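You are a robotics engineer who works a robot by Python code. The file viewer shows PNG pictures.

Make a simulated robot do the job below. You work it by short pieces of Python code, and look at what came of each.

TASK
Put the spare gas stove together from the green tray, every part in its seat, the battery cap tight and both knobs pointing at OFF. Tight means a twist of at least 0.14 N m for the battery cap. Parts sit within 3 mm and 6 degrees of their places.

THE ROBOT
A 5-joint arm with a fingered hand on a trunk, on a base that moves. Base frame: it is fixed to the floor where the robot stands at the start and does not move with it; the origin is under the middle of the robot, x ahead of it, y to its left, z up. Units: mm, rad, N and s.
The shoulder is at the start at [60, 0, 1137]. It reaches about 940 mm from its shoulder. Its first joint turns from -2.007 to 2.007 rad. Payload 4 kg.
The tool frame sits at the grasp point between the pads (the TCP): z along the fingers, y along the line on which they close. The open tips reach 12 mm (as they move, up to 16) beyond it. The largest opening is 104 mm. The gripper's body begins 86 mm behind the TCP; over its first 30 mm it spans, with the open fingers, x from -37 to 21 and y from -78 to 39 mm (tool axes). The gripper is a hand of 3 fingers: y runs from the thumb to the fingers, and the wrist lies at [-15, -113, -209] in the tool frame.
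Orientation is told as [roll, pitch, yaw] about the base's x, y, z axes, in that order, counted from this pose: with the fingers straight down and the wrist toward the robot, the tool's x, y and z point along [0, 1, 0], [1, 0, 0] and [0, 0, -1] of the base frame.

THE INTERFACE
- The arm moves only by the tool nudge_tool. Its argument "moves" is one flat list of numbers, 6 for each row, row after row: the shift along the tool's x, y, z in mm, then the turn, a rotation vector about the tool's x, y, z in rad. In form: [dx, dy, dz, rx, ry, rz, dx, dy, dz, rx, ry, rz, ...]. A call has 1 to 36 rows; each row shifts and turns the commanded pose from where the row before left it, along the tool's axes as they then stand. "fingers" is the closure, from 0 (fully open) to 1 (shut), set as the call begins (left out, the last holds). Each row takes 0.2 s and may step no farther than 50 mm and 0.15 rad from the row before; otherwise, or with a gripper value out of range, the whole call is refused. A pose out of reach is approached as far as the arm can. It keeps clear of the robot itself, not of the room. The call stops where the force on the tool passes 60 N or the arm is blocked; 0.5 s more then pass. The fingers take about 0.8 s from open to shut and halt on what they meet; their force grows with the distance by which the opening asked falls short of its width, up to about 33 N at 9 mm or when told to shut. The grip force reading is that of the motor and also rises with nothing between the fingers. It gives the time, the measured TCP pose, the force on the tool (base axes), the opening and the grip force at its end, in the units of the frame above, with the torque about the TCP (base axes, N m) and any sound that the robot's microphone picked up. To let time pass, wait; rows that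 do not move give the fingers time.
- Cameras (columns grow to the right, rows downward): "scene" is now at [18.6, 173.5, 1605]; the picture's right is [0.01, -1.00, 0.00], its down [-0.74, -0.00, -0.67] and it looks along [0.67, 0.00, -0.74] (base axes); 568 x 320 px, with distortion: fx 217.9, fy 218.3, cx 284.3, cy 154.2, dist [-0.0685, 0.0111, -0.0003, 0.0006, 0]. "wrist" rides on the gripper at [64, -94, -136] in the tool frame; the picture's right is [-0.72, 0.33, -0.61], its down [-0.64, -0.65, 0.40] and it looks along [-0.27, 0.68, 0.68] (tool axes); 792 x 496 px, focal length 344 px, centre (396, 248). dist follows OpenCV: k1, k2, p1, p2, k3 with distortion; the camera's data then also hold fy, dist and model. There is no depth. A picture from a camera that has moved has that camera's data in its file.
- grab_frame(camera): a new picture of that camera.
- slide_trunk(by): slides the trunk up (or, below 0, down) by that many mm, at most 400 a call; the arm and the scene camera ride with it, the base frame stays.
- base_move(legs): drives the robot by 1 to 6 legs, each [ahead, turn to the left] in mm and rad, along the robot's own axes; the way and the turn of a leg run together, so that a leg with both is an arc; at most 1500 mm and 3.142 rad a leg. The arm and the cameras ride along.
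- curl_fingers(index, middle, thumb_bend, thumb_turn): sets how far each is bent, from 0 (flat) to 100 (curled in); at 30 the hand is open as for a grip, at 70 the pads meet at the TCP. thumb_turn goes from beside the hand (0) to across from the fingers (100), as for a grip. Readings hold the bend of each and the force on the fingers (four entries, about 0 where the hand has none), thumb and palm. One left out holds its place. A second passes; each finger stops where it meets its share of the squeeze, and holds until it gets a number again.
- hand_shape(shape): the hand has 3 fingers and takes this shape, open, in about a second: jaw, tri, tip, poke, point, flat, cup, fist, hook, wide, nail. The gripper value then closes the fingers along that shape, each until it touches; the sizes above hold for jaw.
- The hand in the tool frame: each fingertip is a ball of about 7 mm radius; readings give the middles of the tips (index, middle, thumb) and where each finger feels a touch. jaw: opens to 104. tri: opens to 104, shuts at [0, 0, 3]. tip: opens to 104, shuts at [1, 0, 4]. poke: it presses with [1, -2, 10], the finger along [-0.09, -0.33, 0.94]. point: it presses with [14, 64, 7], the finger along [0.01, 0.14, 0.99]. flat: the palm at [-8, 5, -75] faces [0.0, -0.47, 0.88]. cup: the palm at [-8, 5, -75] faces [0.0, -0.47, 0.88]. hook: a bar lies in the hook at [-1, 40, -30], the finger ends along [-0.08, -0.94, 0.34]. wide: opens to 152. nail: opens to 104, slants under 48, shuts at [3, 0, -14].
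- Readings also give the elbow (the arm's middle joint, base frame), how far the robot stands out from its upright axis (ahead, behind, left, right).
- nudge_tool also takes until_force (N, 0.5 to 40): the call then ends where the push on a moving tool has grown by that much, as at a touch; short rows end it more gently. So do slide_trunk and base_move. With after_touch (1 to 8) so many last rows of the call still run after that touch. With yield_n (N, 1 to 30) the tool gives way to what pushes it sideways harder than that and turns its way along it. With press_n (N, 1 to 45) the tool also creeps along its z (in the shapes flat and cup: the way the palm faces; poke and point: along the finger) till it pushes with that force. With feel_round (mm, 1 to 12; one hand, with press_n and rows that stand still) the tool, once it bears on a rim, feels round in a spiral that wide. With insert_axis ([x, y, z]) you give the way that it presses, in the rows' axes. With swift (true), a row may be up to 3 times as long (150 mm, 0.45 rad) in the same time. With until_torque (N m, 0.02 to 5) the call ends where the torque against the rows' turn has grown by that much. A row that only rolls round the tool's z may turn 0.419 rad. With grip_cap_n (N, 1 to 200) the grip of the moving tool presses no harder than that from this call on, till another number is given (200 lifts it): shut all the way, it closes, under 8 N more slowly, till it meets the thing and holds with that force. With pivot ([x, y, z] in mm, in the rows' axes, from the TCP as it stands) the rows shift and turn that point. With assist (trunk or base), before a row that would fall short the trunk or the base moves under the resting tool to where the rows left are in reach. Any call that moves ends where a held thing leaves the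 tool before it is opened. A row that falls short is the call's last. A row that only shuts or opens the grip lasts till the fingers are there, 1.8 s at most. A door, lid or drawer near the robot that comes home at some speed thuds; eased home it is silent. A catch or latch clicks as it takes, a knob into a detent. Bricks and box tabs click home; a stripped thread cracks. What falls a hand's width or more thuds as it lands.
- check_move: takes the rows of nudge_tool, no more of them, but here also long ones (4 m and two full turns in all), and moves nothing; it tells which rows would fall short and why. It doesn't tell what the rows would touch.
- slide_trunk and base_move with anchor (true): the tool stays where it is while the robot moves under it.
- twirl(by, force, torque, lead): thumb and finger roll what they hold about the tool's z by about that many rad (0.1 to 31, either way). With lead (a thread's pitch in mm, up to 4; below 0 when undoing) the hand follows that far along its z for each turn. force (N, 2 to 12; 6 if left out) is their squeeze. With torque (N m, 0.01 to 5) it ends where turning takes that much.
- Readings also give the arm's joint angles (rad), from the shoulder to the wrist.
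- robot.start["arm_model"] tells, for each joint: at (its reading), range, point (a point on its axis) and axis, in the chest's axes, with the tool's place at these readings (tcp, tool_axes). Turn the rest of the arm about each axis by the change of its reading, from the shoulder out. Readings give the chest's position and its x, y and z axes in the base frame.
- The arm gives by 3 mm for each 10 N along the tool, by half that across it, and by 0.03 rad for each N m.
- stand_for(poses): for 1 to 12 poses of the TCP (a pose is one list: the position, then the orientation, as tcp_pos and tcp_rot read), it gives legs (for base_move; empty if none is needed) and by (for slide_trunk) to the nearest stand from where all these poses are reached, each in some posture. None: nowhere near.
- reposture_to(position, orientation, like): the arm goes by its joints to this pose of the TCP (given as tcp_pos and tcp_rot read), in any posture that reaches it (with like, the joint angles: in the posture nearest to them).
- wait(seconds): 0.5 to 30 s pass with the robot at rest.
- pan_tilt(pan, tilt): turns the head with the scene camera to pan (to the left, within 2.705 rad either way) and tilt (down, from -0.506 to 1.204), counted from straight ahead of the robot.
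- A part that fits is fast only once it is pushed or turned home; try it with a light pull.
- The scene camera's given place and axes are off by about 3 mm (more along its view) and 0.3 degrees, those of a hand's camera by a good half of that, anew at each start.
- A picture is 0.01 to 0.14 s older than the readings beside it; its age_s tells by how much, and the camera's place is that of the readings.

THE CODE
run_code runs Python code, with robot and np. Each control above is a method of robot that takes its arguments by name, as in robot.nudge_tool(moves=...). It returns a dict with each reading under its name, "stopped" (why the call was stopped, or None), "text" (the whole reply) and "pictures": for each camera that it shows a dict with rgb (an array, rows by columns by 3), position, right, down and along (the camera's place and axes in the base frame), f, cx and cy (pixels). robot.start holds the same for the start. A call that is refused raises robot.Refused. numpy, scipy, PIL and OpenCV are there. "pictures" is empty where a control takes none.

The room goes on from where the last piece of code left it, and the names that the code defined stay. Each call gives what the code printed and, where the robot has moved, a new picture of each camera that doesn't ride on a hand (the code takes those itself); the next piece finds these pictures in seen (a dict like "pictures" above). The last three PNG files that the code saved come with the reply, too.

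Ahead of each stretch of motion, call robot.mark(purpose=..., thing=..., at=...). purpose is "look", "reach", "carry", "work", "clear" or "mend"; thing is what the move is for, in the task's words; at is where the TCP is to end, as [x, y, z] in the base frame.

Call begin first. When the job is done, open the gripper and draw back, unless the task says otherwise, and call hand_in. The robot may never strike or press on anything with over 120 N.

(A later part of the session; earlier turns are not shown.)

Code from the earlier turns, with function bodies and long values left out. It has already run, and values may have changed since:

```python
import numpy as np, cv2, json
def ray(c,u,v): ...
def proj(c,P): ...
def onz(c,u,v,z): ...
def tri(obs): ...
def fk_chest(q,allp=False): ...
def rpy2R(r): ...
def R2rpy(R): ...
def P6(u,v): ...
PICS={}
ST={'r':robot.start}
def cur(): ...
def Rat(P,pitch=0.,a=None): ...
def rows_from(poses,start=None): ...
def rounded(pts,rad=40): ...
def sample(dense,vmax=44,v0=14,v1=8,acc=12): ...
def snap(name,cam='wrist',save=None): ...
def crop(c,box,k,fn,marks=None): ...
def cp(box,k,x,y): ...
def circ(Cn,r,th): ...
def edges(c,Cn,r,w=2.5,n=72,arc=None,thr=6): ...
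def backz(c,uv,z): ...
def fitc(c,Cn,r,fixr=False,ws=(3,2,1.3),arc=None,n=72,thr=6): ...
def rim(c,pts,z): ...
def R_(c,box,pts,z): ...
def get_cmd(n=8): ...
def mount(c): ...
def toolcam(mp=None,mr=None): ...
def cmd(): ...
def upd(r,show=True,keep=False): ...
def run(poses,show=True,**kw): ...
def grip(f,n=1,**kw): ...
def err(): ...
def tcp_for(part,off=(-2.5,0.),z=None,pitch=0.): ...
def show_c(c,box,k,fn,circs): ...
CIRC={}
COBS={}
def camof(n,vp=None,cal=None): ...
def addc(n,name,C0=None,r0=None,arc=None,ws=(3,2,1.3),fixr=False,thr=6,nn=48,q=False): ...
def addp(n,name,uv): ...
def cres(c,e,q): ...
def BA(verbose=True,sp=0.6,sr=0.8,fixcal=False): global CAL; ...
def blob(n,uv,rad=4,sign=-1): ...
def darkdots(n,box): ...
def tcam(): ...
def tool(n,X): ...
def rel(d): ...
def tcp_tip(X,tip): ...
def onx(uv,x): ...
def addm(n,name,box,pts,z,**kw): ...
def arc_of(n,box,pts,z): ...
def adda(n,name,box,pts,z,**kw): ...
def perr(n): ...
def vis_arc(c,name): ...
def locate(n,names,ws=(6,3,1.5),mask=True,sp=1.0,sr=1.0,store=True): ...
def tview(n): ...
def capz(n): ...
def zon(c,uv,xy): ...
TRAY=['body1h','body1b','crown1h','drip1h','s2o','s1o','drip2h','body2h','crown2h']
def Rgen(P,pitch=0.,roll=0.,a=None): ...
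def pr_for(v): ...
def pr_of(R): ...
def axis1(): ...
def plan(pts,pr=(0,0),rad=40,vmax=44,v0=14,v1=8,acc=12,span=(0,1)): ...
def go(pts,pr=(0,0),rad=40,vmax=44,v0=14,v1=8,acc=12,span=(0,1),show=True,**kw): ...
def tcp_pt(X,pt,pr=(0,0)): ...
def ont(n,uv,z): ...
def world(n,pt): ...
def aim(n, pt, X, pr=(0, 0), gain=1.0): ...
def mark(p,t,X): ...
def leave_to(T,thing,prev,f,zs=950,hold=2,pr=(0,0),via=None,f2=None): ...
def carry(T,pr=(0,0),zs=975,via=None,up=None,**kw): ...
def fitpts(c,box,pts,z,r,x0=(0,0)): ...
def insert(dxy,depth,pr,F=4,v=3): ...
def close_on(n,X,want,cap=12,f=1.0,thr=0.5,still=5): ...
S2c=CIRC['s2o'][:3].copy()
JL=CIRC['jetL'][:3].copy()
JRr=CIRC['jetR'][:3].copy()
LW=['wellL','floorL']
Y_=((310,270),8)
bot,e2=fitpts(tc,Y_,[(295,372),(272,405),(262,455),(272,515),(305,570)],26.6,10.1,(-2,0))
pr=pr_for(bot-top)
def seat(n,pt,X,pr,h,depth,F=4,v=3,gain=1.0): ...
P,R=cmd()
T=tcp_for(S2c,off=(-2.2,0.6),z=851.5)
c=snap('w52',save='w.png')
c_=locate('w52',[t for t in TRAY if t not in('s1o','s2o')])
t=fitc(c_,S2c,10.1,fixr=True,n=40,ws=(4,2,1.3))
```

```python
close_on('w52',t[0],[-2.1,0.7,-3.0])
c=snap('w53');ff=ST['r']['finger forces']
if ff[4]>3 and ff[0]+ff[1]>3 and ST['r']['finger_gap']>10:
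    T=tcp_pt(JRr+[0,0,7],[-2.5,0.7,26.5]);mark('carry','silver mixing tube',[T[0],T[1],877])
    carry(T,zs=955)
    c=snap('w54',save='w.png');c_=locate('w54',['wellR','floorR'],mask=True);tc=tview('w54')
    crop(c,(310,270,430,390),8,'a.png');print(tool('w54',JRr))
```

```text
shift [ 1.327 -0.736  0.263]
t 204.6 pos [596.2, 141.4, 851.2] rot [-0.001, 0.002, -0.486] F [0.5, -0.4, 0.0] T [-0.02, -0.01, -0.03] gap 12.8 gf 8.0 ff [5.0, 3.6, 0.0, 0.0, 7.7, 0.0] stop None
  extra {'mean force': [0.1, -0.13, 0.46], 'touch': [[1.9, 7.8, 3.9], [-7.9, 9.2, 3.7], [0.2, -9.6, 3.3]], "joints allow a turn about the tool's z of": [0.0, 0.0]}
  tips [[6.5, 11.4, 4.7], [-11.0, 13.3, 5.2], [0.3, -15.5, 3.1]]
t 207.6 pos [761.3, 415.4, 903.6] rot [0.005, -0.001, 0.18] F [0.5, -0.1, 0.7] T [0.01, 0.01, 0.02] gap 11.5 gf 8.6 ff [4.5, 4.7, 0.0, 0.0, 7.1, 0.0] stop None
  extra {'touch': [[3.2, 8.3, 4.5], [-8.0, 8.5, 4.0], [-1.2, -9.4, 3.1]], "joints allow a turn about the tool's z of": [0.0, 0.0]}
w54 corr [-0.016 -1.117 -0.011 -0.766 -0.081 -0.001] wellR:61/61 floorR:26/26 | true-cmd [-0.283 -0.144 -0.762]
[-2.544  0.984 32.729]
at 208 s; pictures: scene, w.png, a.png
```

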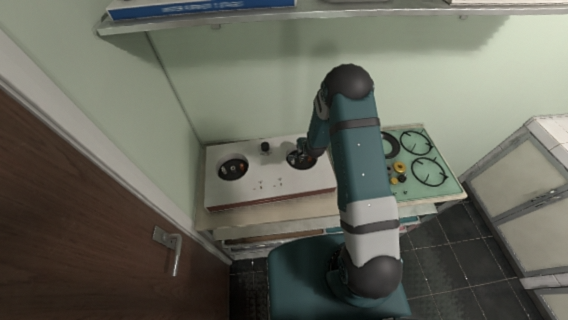

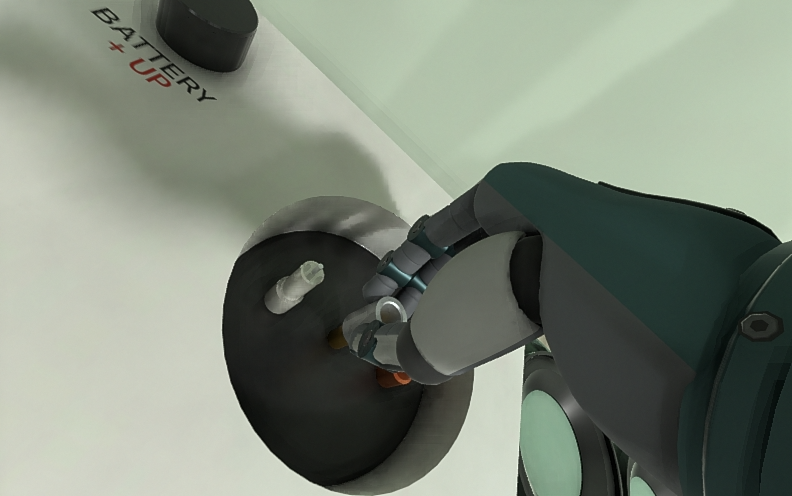

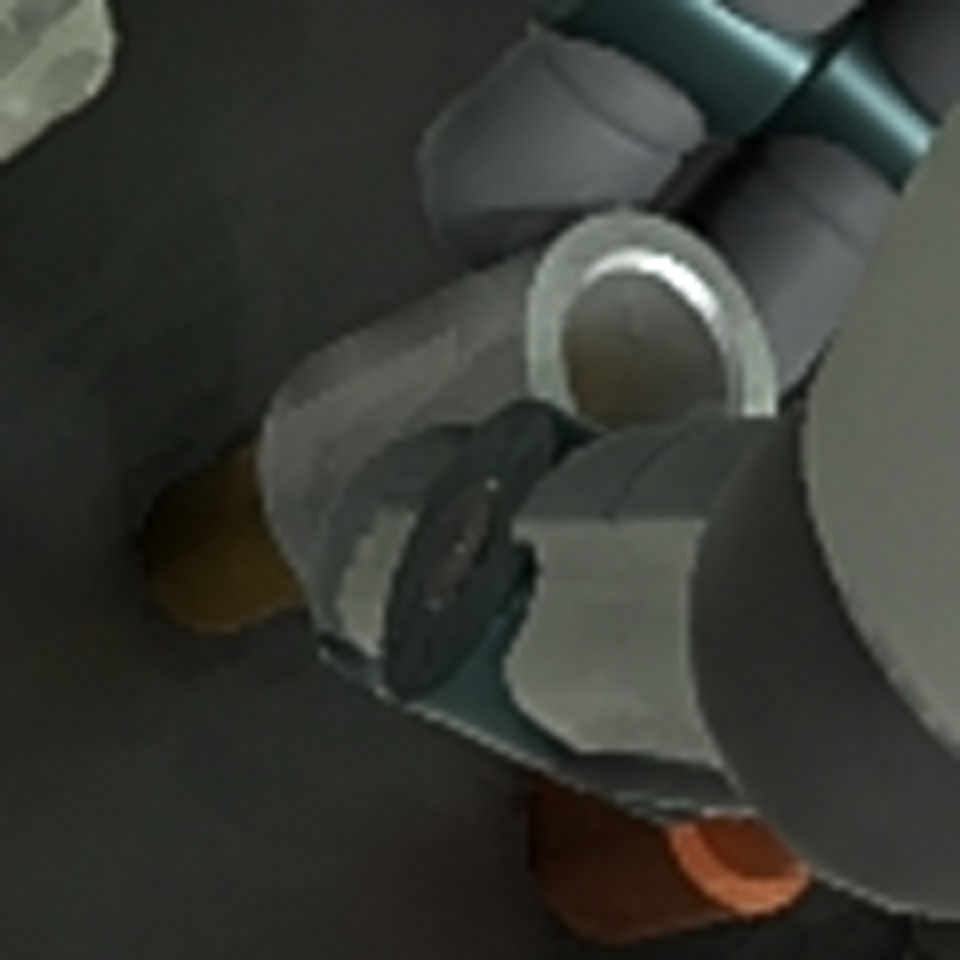

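```python
top,e=fitpts(tc,Y_,[(527,330),(560,238),(628,210),(730,278),(777,400)],-3.0,10.1,(-2,0));bot,e2=fitpts(tc,Y_,[(295,368),(270,405),(259,458),(268,520),(298,578)],26.1,10.1,(-2,0));print(top,e,bot,e2)
pr=pr_for(bot-top);print(pr,world('w54',bot)-JRr)
seat('w54',bot,JRr,pr*0.8,3.5,25,F=5)
c=snap('w55');c_=locate('w55',['wellR','floorR']);print(world('w55',bot)-CIRC['floorR'][:3]);crop(c,(290,250,450,410),7,'a.png')
for k in ('body1h','body1b','body2h','crown1h','crown2h'):print(k,CIRC[k])
```

```text
[-3.731  0.561 -3.   ] 0.3696906621930225 [-2.564 -0.088 26.1  ] 0.06360183894354421
[-0.023 -0.065] [-1.053 -0.24   6.628]
t 210.9 pos [761.4, 415.2, 875.6] rot [-0.03, -0.017, 0.228] F [0.4, 0.1, 1.0] T [0.04, -0.01, 0.0] gap 13.2 gf 11.9 ff [7.9, 7.1, 0.0, 0.0, 10.6, 0.1] stop stopped in row 12: the force on the tool changed by as much as was asked; the commanded pose now lies on the row's line, as far along as the tool got
  extra {'touch': [[1.9, 7.8, 2.3], [-8.4, 9.3, 3.1], [0.4, -9.9, 3.5]], "joints allow a turn about the tool's z of": [0.0, 0.0], 'stopped in row 12': "the force on the tool changed by as much as was asked; the commanded pose now lies on the row's line, as far along as the tool got"}
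w55 corr [ 0.517  0.179 -0.889 -1.388  0.481  0.002] wellR:57/57 floorR:27/27 | true-cmd None
[ 0.327  0.106 -1.825]
body1h [717.653 199.064 862.711  10.513]
body1b [717.716 199.025 824.778  24.945]
body2h [733.6     2.765 862.775  10.511]
crown1h [731.521 125.712 843.253  12.309]
crown2h [760.63  -67.562 842.703  11.501]
at 211 s; pictures: scene, a.png
```

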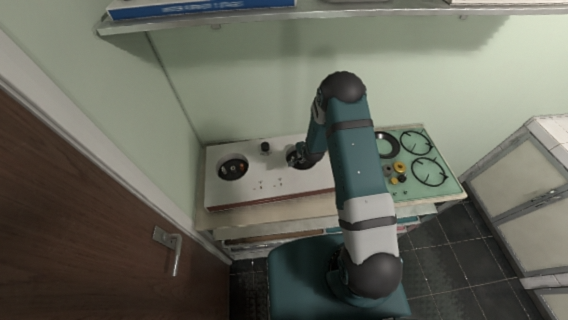

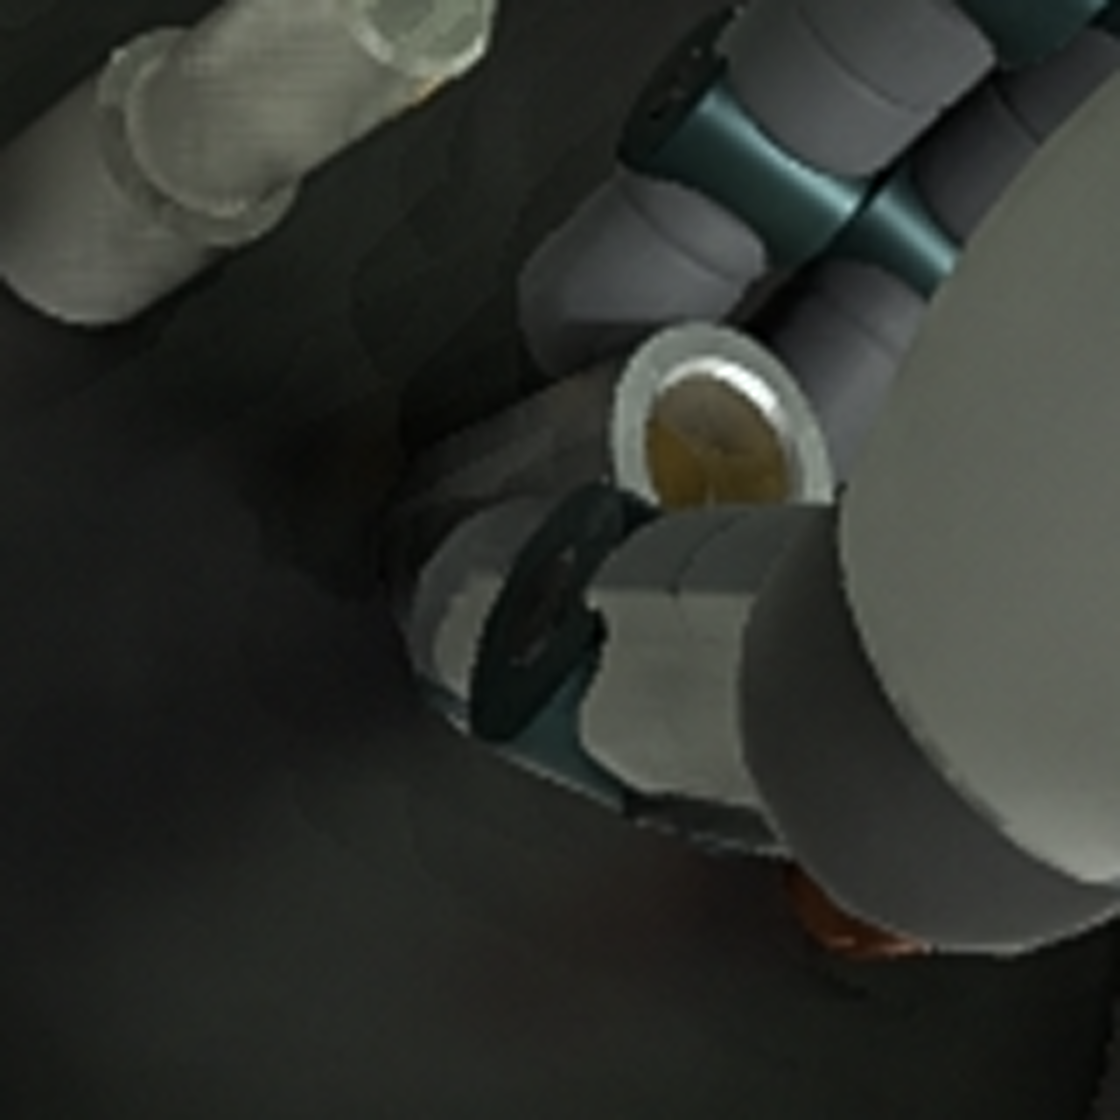

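```python
B1=CIRC['body1h'][:3].copy();B2=CIRC['body2h'][:3].copy()
TRAY=['body1h','body1b','crown1h','drip1h','drip2h','body2h','crown2h']
T=tcp_for(B1,off=(-1.5,0),z=858.5)
P,R=cmd();mark('clear','silver mixing tube',[P[0],P[1],935])
run([(P,R)],fingers=0.66,show=False)
mark('reach','burner body',T)
poses=plan([[P[0],P[1],935],[T[0],T[1],935],T],rad=[28,35],vmax=48,v0=10,v1=6)
run(poses,fingers=0.38)
c=snap('w56',save='w.png');c_=locate('w56',TRAY[2:])
t=fitc(c_,B1,10.5,fixr=True,n=40,ws=(4,2,1.3));print(t[0],t[3],len(t[2]),tool('w56',t[0]))
show_c(c_,(280,230,470,420),5,'a.png',[(B1,10.5),([*B1[:2],824.7],25)])
```

```text
t 214.7 pos [718.6, 202.6, 859.6] rot [-0.001, 0.0, -0.25] F [0.6, -0.2, 0.1] T [0.01, -0.04, 0.02] gap 62.5 gf 0.1 ff [0.1, 0.1, 0.0, 0.1, 0.1, 0.1] stop None
  extra {"joints allow a turn about the tool's z of": [0.0, 0.0]}
w56 corr [-0.35   0.369  0.26  -0.201 -0.266  0.04 ] drip1h:48/54 | true-cmd [0.223 2.452 1.36 ]
[717.78  199.003 862.711] 0.04755394361309939 40 [-3.963  0.527 -2.846]
at 215 s; pictures: scene, w.png, a.png
```

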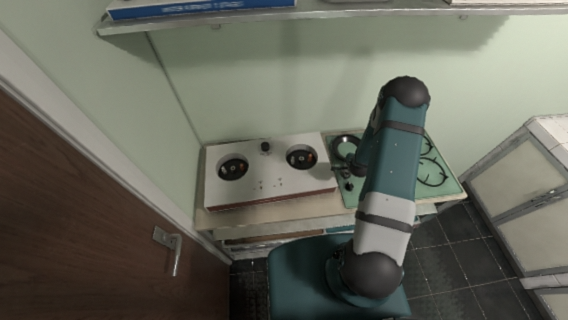

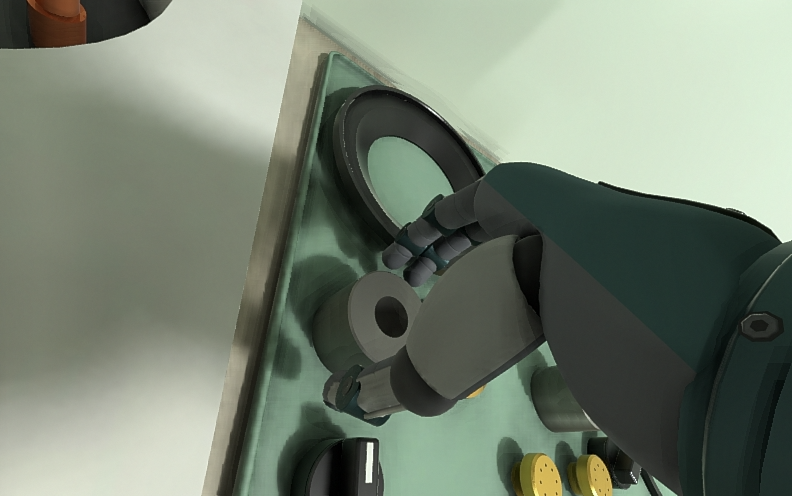

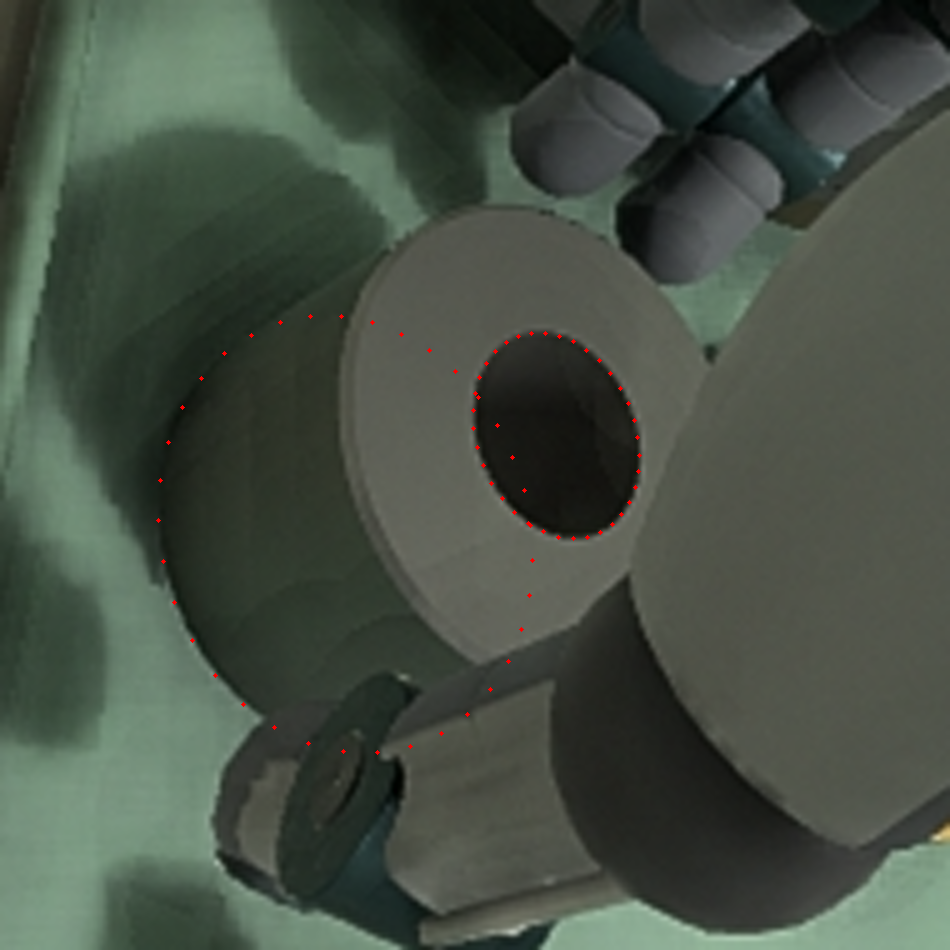

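```python
close_on('w56',t[0],[-1.5,-0.3,-5],cap=20)
c=snap('w57');tc=tview('w57');t1=fitc(tc,[-1.5,-0.3,-5],10.5,fixr=True,n=40,ws=(5,2,1.3));print(t1[0],t1[3],len(t1[2]))
c_=locate('w57',TRAY[2:]);print(c_['tcp'][0]);ff=ST['r']['finger forces']
if ff[4]>4 and ff[0]+ff[1]>4 and ST['r']['finger_gap']>35:
    T=tcp_pt([*JL[:2],887],[*t1[0][:2],33]);mark('carry','burner body',[T[0],T[1],883])
    carry(T,zs=968)
    c=snap('w58',save='w.png');c_=locate('w58',LW,mask=True);tc=tview('w58')
    top=fitc(tc,t1[0],10.5,fixr=True,n=40,ws=(5,2,1.3));bot=fitc(tc,[*top[0][:2],33],25,fixr=True,arc=(-1.1,0.4),n=40,ws=(5,2,1.3));print(top[0],top[3],bot[0],bot[3],tool('w58',[*JL[:2],880]))
    show_c(tc,(280,230,470,420),5,'a.png',[(top[0],10.5),(bot[0],25)])
```

```text
shift [ 0.192 -2.593 -2.151]
t 216.3 pos [718.5, 198.7, 856.9] rot [0.004, 0.0, -0.258] F [0.3, 0.7, 0.2] T [0.06, 0.03, 0.03] gap 40.9 gf 20.1 ff [13.1, 7.3, 0.0, 0.0, 19.7, 0.1] stop None
  extra {'mean force': [-0.13, 0.55, 0.19], 'touch': [[5.1, 22.9, 3.6], [-9.6, 22.8, 4.2], [-0.6, -24.5, 2.9]], "joints allow a turn about the tool's z of": [0.0, 0.0]}
  tips [[6.4, 26.9, 4.4], [-10.9, 27.8, 4.1], [0.4, -29.1, 3.5]]
[-1.576 -0.292 -5.   ] 0.06272614196141646 40
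w57 corr [ 8.352 -2.27  -4.115 -0.08   0.758 -0.101] drip1h:48/53 | true-cmd [ 8.633 -1.494 -3.564]
[726.852 196.43  852.785]
t 220.5 pos [695.9, 724.9, 919.0] rot [-0.001, -0.002, 0.737] F [0.3, 0.2, -2.0] T [-0.01, -0.03, -0.01] gap 39.9 gf 20.3 ff [12.5, 7.2, 0.0, 0.0, 19.3, 0.1] stop None
  extra {'touch': [[4.5, 21.9, 3.7], [-10.0, 23.0, 4.1], [-1.5, -24.9, 3.4]], "joints allow a turn about the tool's z of": [0.0, 0.0]}
w58 corr [-0.094  0.848  0.34  -0.693  0.206 -0.   ] wellL:60/60 floorL:28/29 | true-cmd [ 1.466 -0.221 -0.66 ]
[-1.925 -0.89  -5.   ] 0.08226281639173738 [-1.135 -0.389 33.   ] 0.05838412599444709 [-0.373 -1.28  39.339]
at 220 s; pictures: scene, w.png, a.png
```

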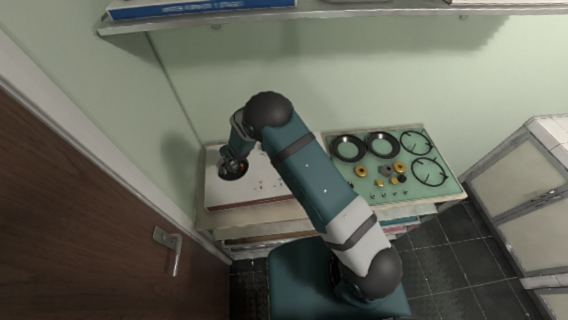

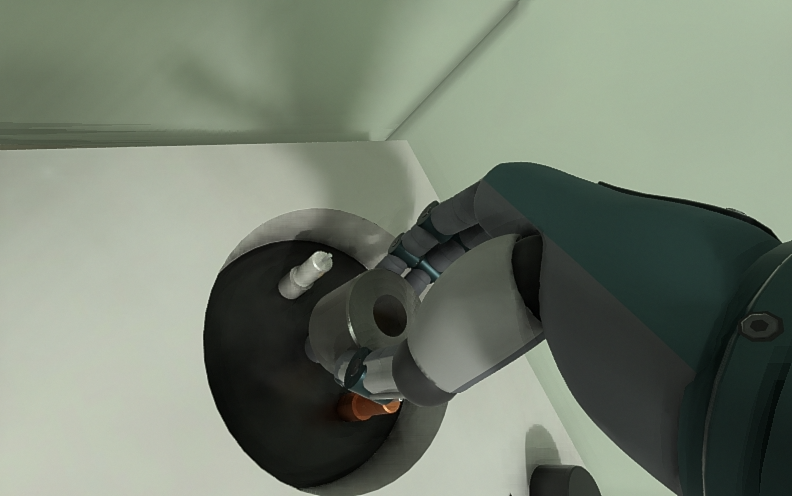

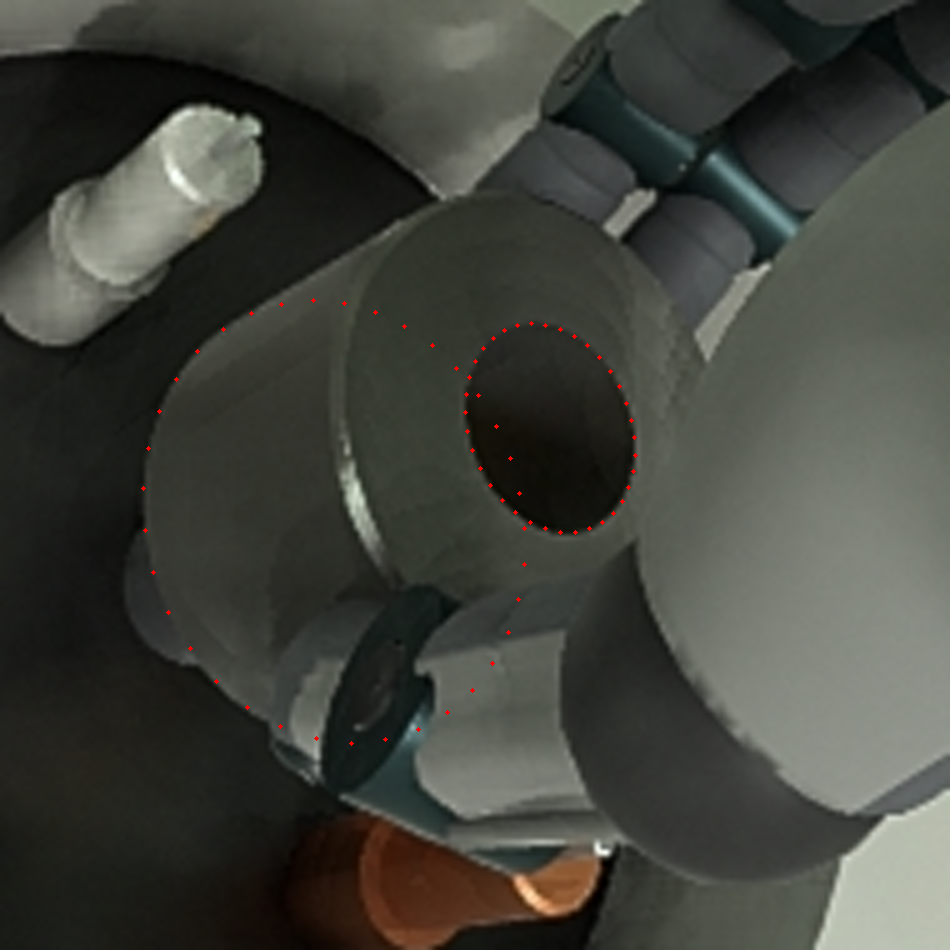

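```python
for k in list(COBS):
    if k[0] in('w57','w56'): del COBS[k]
pr=pr_for(bot[0]-top[0]);print(pr)
seat('w58',bot[0],[*JL[:2],880],pr*0.7,3.0,33,F=6,v=3.5)
c=snap('w59');c_=locate('w59',LW);print(world('w59',bot[0])-CIRC['floorL'][:3]);crop(c,(270,220,470,420),5,'a.png')
```

```text
[ 0.013 -0.035]
t 223.4 pos [692.7, 727.1, 883.1] rot [-0.012, 0.008, 0.761] F [0.7, -1.4, 1.0] T [0.04, -0.03, -0.02] gap 38.9 gf 19.8 ff [12.3, 7.5, 0.0, 0.0, 18.7, 0.0] stop None
  extra {'touch': [[5.2, 23.2, 4.2], [-9.8, 22.2, 4.5], [-0.5, -24.9, 2.8]], "joints allow a turn about the tool's z of": [0.0, 0.0]}
w59 corr [ 1.043  0.324 -0.05  -3.845 -0.139  0.002] wellL:57/57 floorL:21/26 | true-cmd None
[-0.778  1.075 -0.445]
at 223 s; pictures: scene, a.png
```

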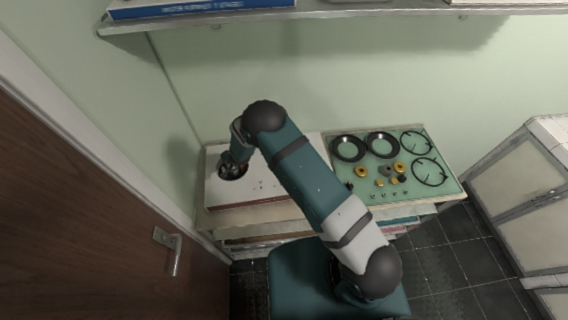

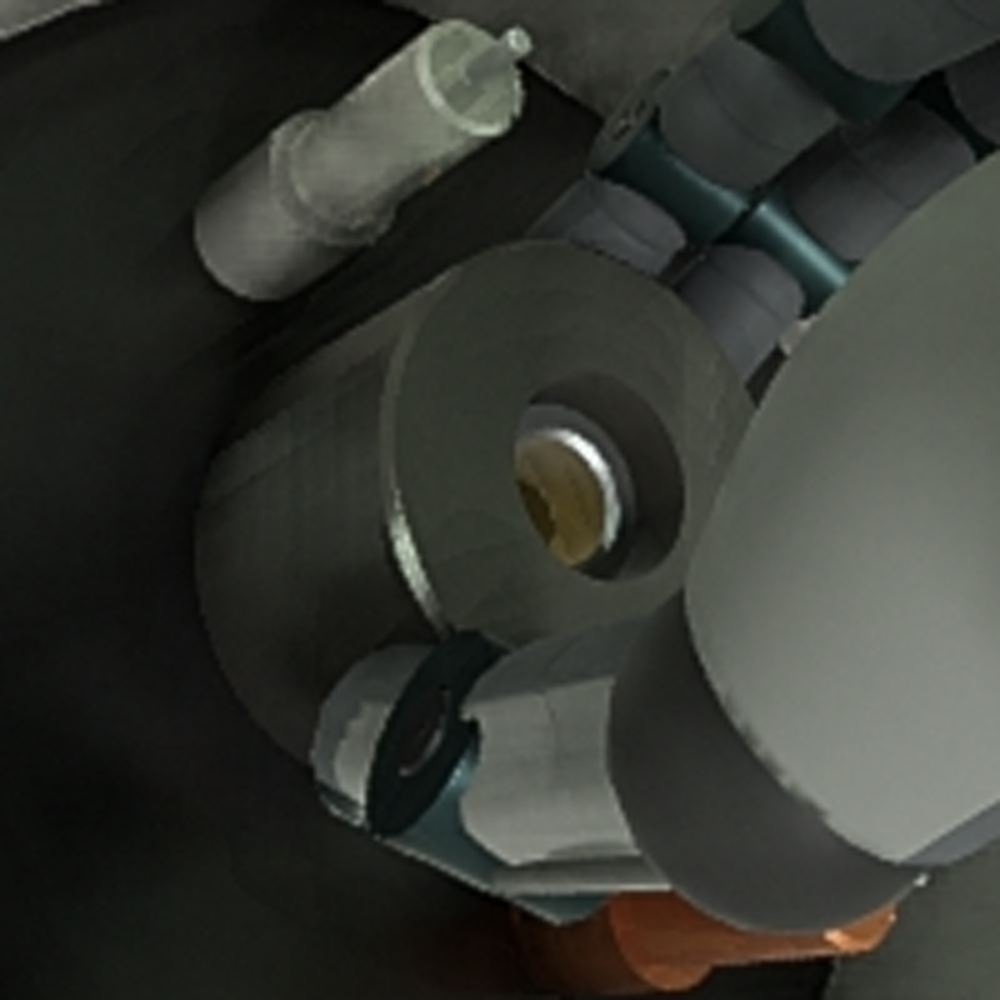

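```python
def release(f,thing,name=None,zs=935):
    P,R=cmd();mark('clear',thing,[P[0],P[1],zs]);run([(P,R)],fingers=f,show=False)
    if name: return snap(name)
def reach(T,thing,f=None,zs=935,via=None,pr=(0,0)):
    P,R=cmd();mark('reach',thing,T)
    pts=[[P[0],P[1],zs]]+([] if via is None else via)+[[T[0],T[1],zs],T]
    rad=[max(8,min(40,zs-P[2]-22))]+([] if via is None else [80]*len(via))+[max(8,min(55,zs-T[2]-35))]
    return go(pts,pr=pr,rad=rad,vmax=48,v0=10,v1=6,span=(0.15,0.85),**({} if f is None else dict(fingers=f)))
release(0.39,'burner body','w60');c_=locate('w60',LW)
for z in(887,888.3,890):print(fitc(c_,[*JL[:2],z],10.5,n=40,ws=(3,1.5))[:2],JL)
TRAY=['crown1h','drip1h','drip2h','body2h','crown2h']
reach(tcp_for(B2,off=(-1.5,-0.3),z=858),'burner body',zs=940)
c=snap('w61',save='w.png');tc=tview('w61')
t1=fitc(tc,tool('w61',B2),10.5,fixr=True,n=40,ws=(6,3,1.3));print(t1[0],t1[3],len(t1[2]));c_=locate('w61',TRAY);print(tool('w61',B2))
show_c(c_,(280,230,470,420),5,'a.png',[(B2,10.5),([*B2[:2],824.7],25)])
```

```text
w60 corr [ 1.145  0.239 -0.07  -2.261  0.018  0.003] wellL:57/57 floorL:20/24 | true-cmd [-0.144  1.146  2.717]
(array([695.533, 725.772, 887.   ]), np.float64(10.631242894104984)) [695.186 724.608 870.834]
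(array([694.395, 725.611, 888.3  ]), np.float64(10.525140798178871)) [695.186 724.608 870.834]
(array([693.183, 725.365, 890.   ]), np.float64(10.191376465904519)) [695.186 724.608 870.834]
t 230.2 pos [734.5, 4.9, 858.7] rot [0.0, 0.002, -0.585] F [0.5, 1.0, -0.5] T [-0.01, -0.01, -0.03] gap 64.7 gf 0.1 ff [0.0, 0.0, 0.0, 0.0, 0.0, 0.0] stop None
  extra {"joints allow a turn about the tool's z of": [0.0, 0.0]}
[-3.199  0.874 -4.076] 0.0967963154324929 40
w61 corr [ 0.282  0.225 -0.822 -0.664 -1.79   2.153] crown1h:16/35 drip1h:33/33 drip2h:84/90 body2h:28/28 | true-cmd [ 0.103  1.275 -0.122]
[-2.618  0.312 -4.898]
at 230 s; pictures: scene, w.png, a.png
```

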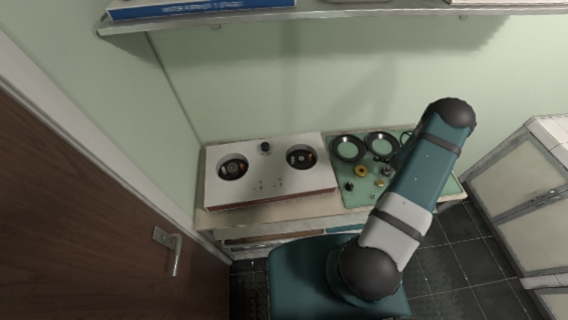

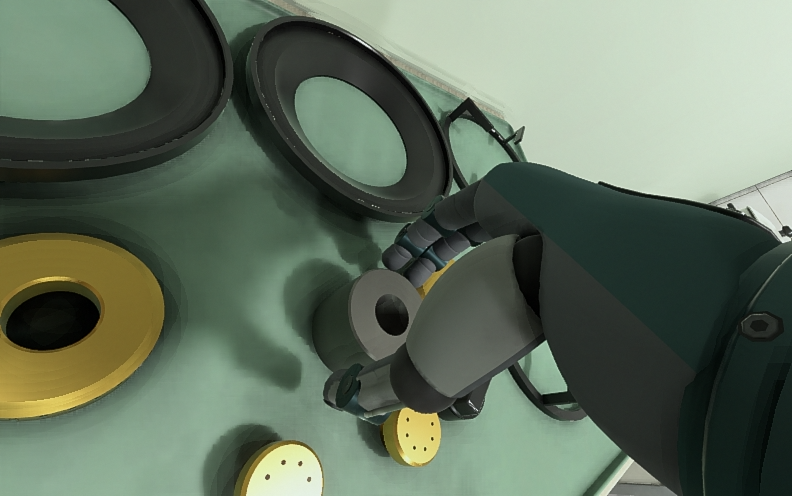

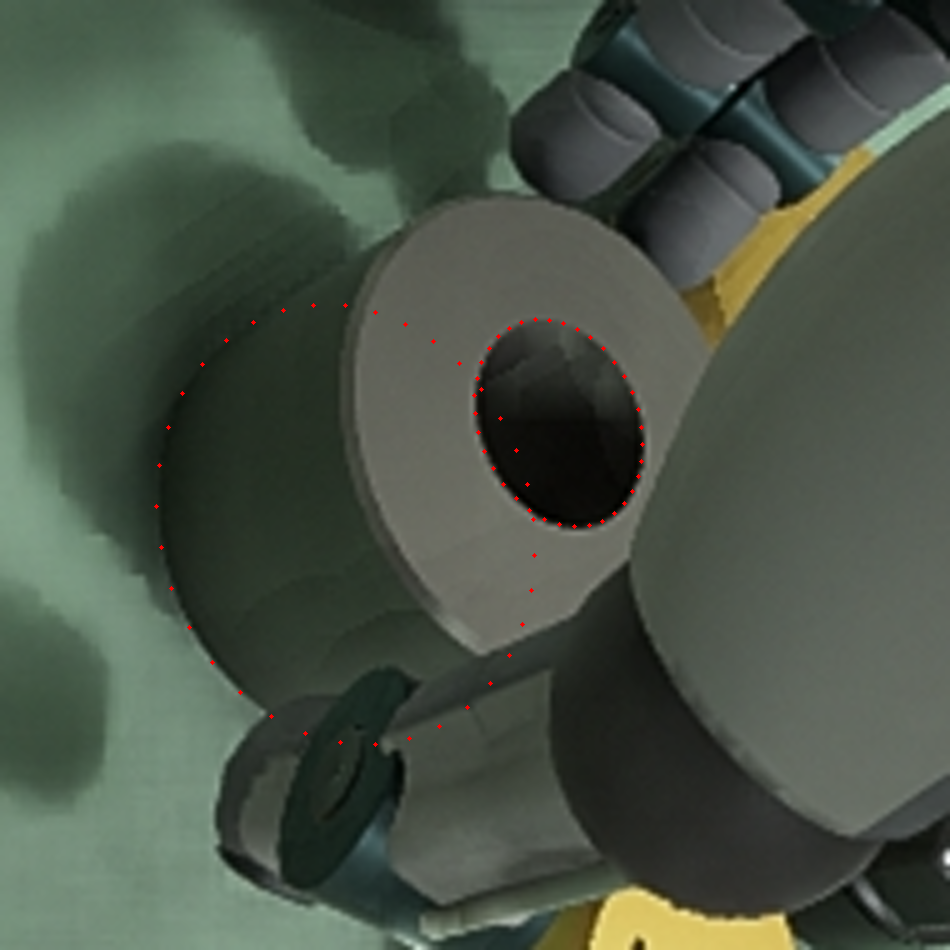

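```python
close_on('w61',B2,[-1.5,-0.3,-5],cap=20)
c=snap('w62');tc=tview('w62');t1=fitc(tc,[-1.5,-0.3,-5],10.5,fixr=True,n=40,ws=(5,2,1.3));print(t1[0],t1[3],len(t1[2]))
ff=ST['r']['finger forces'];RW=['wellR','floorR']
if ff[4]>4 and ff[0]+ff[1]>4 and ST['r']['finger_gap']>35:
    T=tcp_pt([*JRr[:2],887],[*t1[0][:2],33]);mark('carry','burner body',[T[0],T[1],883])
    carry(T,zs=965)
    c=snap('w63',save='w.png');c_=locate('w63',RW,mask=True);tc=tview('w63')
    top=fitc(tc,t1[0],10.5,fixr=True,n=40,ws=(5,2,1.3));bot=fitc(tc,[*top[0][:2],33],25,fixr=True,arc=(-1.1,0.4),n=40,ws=(5,2,1.3));print(top[0],top[3],bot[0],bot[3],tool('w63',[*JRr[:2],880]))
    show_c(tc,(280,230,470,420),5,'a.png',[(top[0],10.5),(bot[0],25)])
```

```text
shift [-0.105 -1.27  -0.103]
t 231.8 pos [734.5, 3.8, 857.5] rot [-0.002, 0.002, -0.585] F [-1.2, 0.3, -0.1] T [-0.01, 0.02, -0.01] gap 41.4 gf 20.0 ff [10.2, 6.8, 0.0, 0.0, 17.6, 0.0] stop None
  extra {'mean force': [0.2, -0.4, 0.39], 'touch': [[5.2, 22.0, 3.7], [-9.4, 22.8, 3.6], [0.4, -26.7, 2.0]], "joints allow a turn about the tool's z of": [0.0, 0.0]}
  tips [[7.4, 26.1, 4.2], [-11.6, 26.0, 2.9], [0.7, -30.9, 3.4]]
[-1.288 -1.315 -5.   ] 0.044670658486454684 38
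t 235.5 pos [764.0, 414.1, 918.3] rot [0.002, 0.002, 0.178] F [-0.4, 0.6, -2.9] T [-0.02, -0.01, -0.02] gap 39.9 gf 20.1 ff [10.7, 7.6, 0.0, 0.0, 17.8, 0.0] stop None
  extra {'touch': [[5.0, 22.2, 3.7], [-9.5, 21.5, 3.9], [0.3, -26.2, 3.3]], "joints allow a turn about the tool's z of": [0.0, 0.0]}
w63 corr [ 0.265 -1.47  -0.049 -0.557  0.289  0.001] wellR:58/58 floorR:28/28 | true-cmd [ 0.491 -0.972 -1.749]
[-1.504 -1.767 -5.   ] 0.062222413163721235 [-0.806 -1.346 33.   ] 0.048949226905978804 [-0.307 -1.53  38.254]
at 235 s; pictures: scene, w.png, a.png
```

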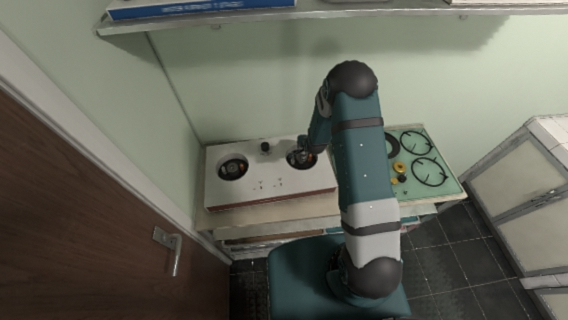

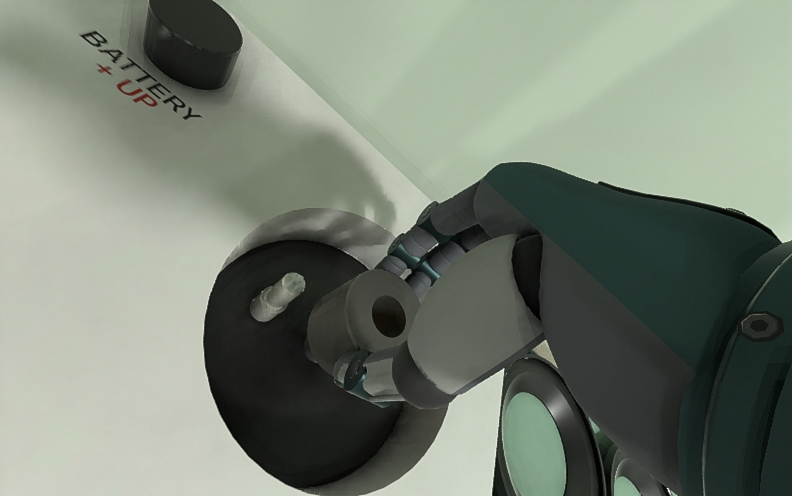

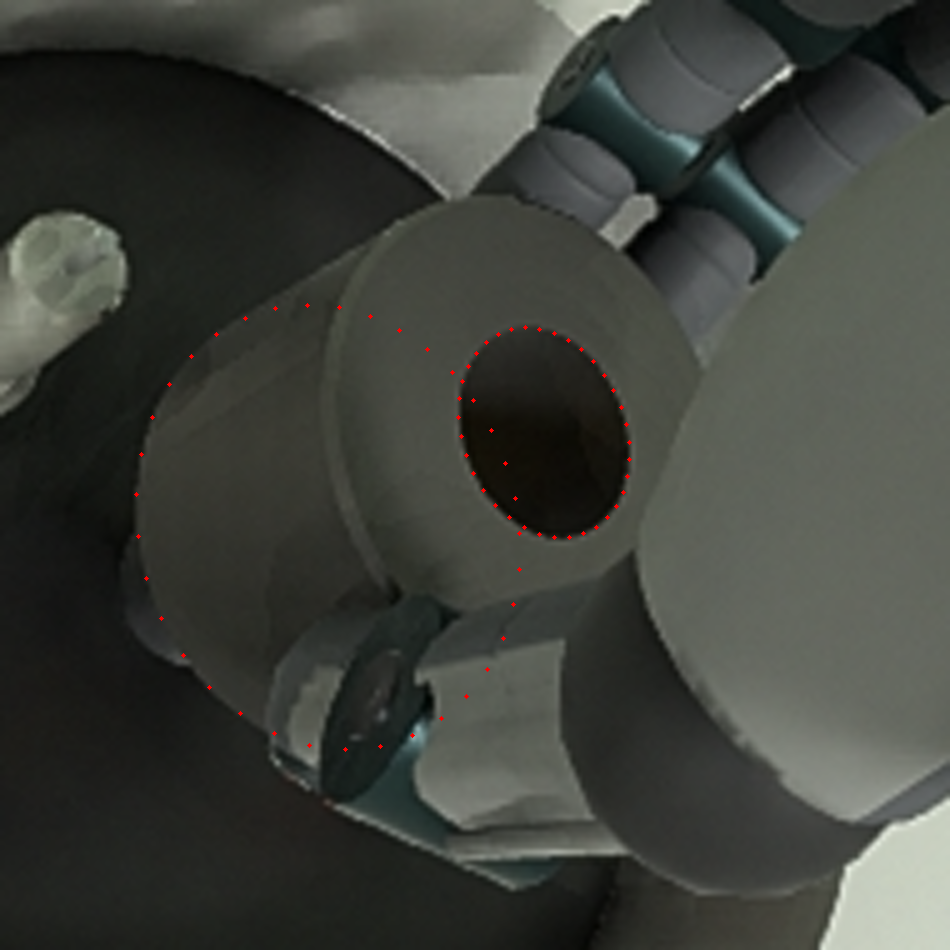

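```python
pr=pr_for(bot[0]-top[0])*0.7
seat('w63',bot[0],[*JRr[:2],880],pr,2.5,33,F=6,v=3.5)
c=snap('w64');c_=locate('w64',RW);d=world('w64',bot[0])-CIRC['floorR'][:3];print(d)
if d[2]<1.5:
    release(0.39,'burner body','w65');c_=locate('w65',RW)
    for z in(887,888.3):print(fitc(c_,[*JRr[:2],z],10.5,n=40,ws=(3,1.5))[:2],JRr)
crop(PICS['w36'],(100,45,260,180),7,'a.png');crop(PICS['w42'],(0,200,310,340),5,'b.png');crop(PICS['w56'],(500,430,660,496),9,'c.png')
```

```text
t 238.4 pos [763.4, 413.6, 883.3] rot [-0.013, 0.003, 0.201] F [-0.5, 0.4, -0.5] T [-0.03, 0.02, -0.03] gap 39.6 gf 20.0 ff [11.2, 8.6, 0.1, 0.0, 18.5, 0.0] stop None
  extra {'touch': [[5.6, 22.0, 4.1], [-9.4, 22.3, 4.4], [-0.2, -25.7, 3.4]], "joints allow a turn about the tool's z of": [0.0, 0.0]}
w64 corr [ 0.63   0.823 -0.495 -1.169  1.376  0.   ] wellR:56/57 floorR:27/27 | true-cmd None
[ 0.137  0.829 -0.705]
w65 corr [ 0.24  -0.491 -0.761 -0.92   0.564  0.001] wellR:54/57 floorR:27/27 | true-cmd [-0.076  0.669  0.097]
(array([763.199, 412.756, 887.   ]), np.float64(10.6031456545073)) [762.714 412.097 870.851]
(array([762.146, 413.214, 888.3  ]), np.float64(10.4964436172028)) [762.714 412.097 870.851]
at 240 s; pictures: scene, a.png, b.png, c.png
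```

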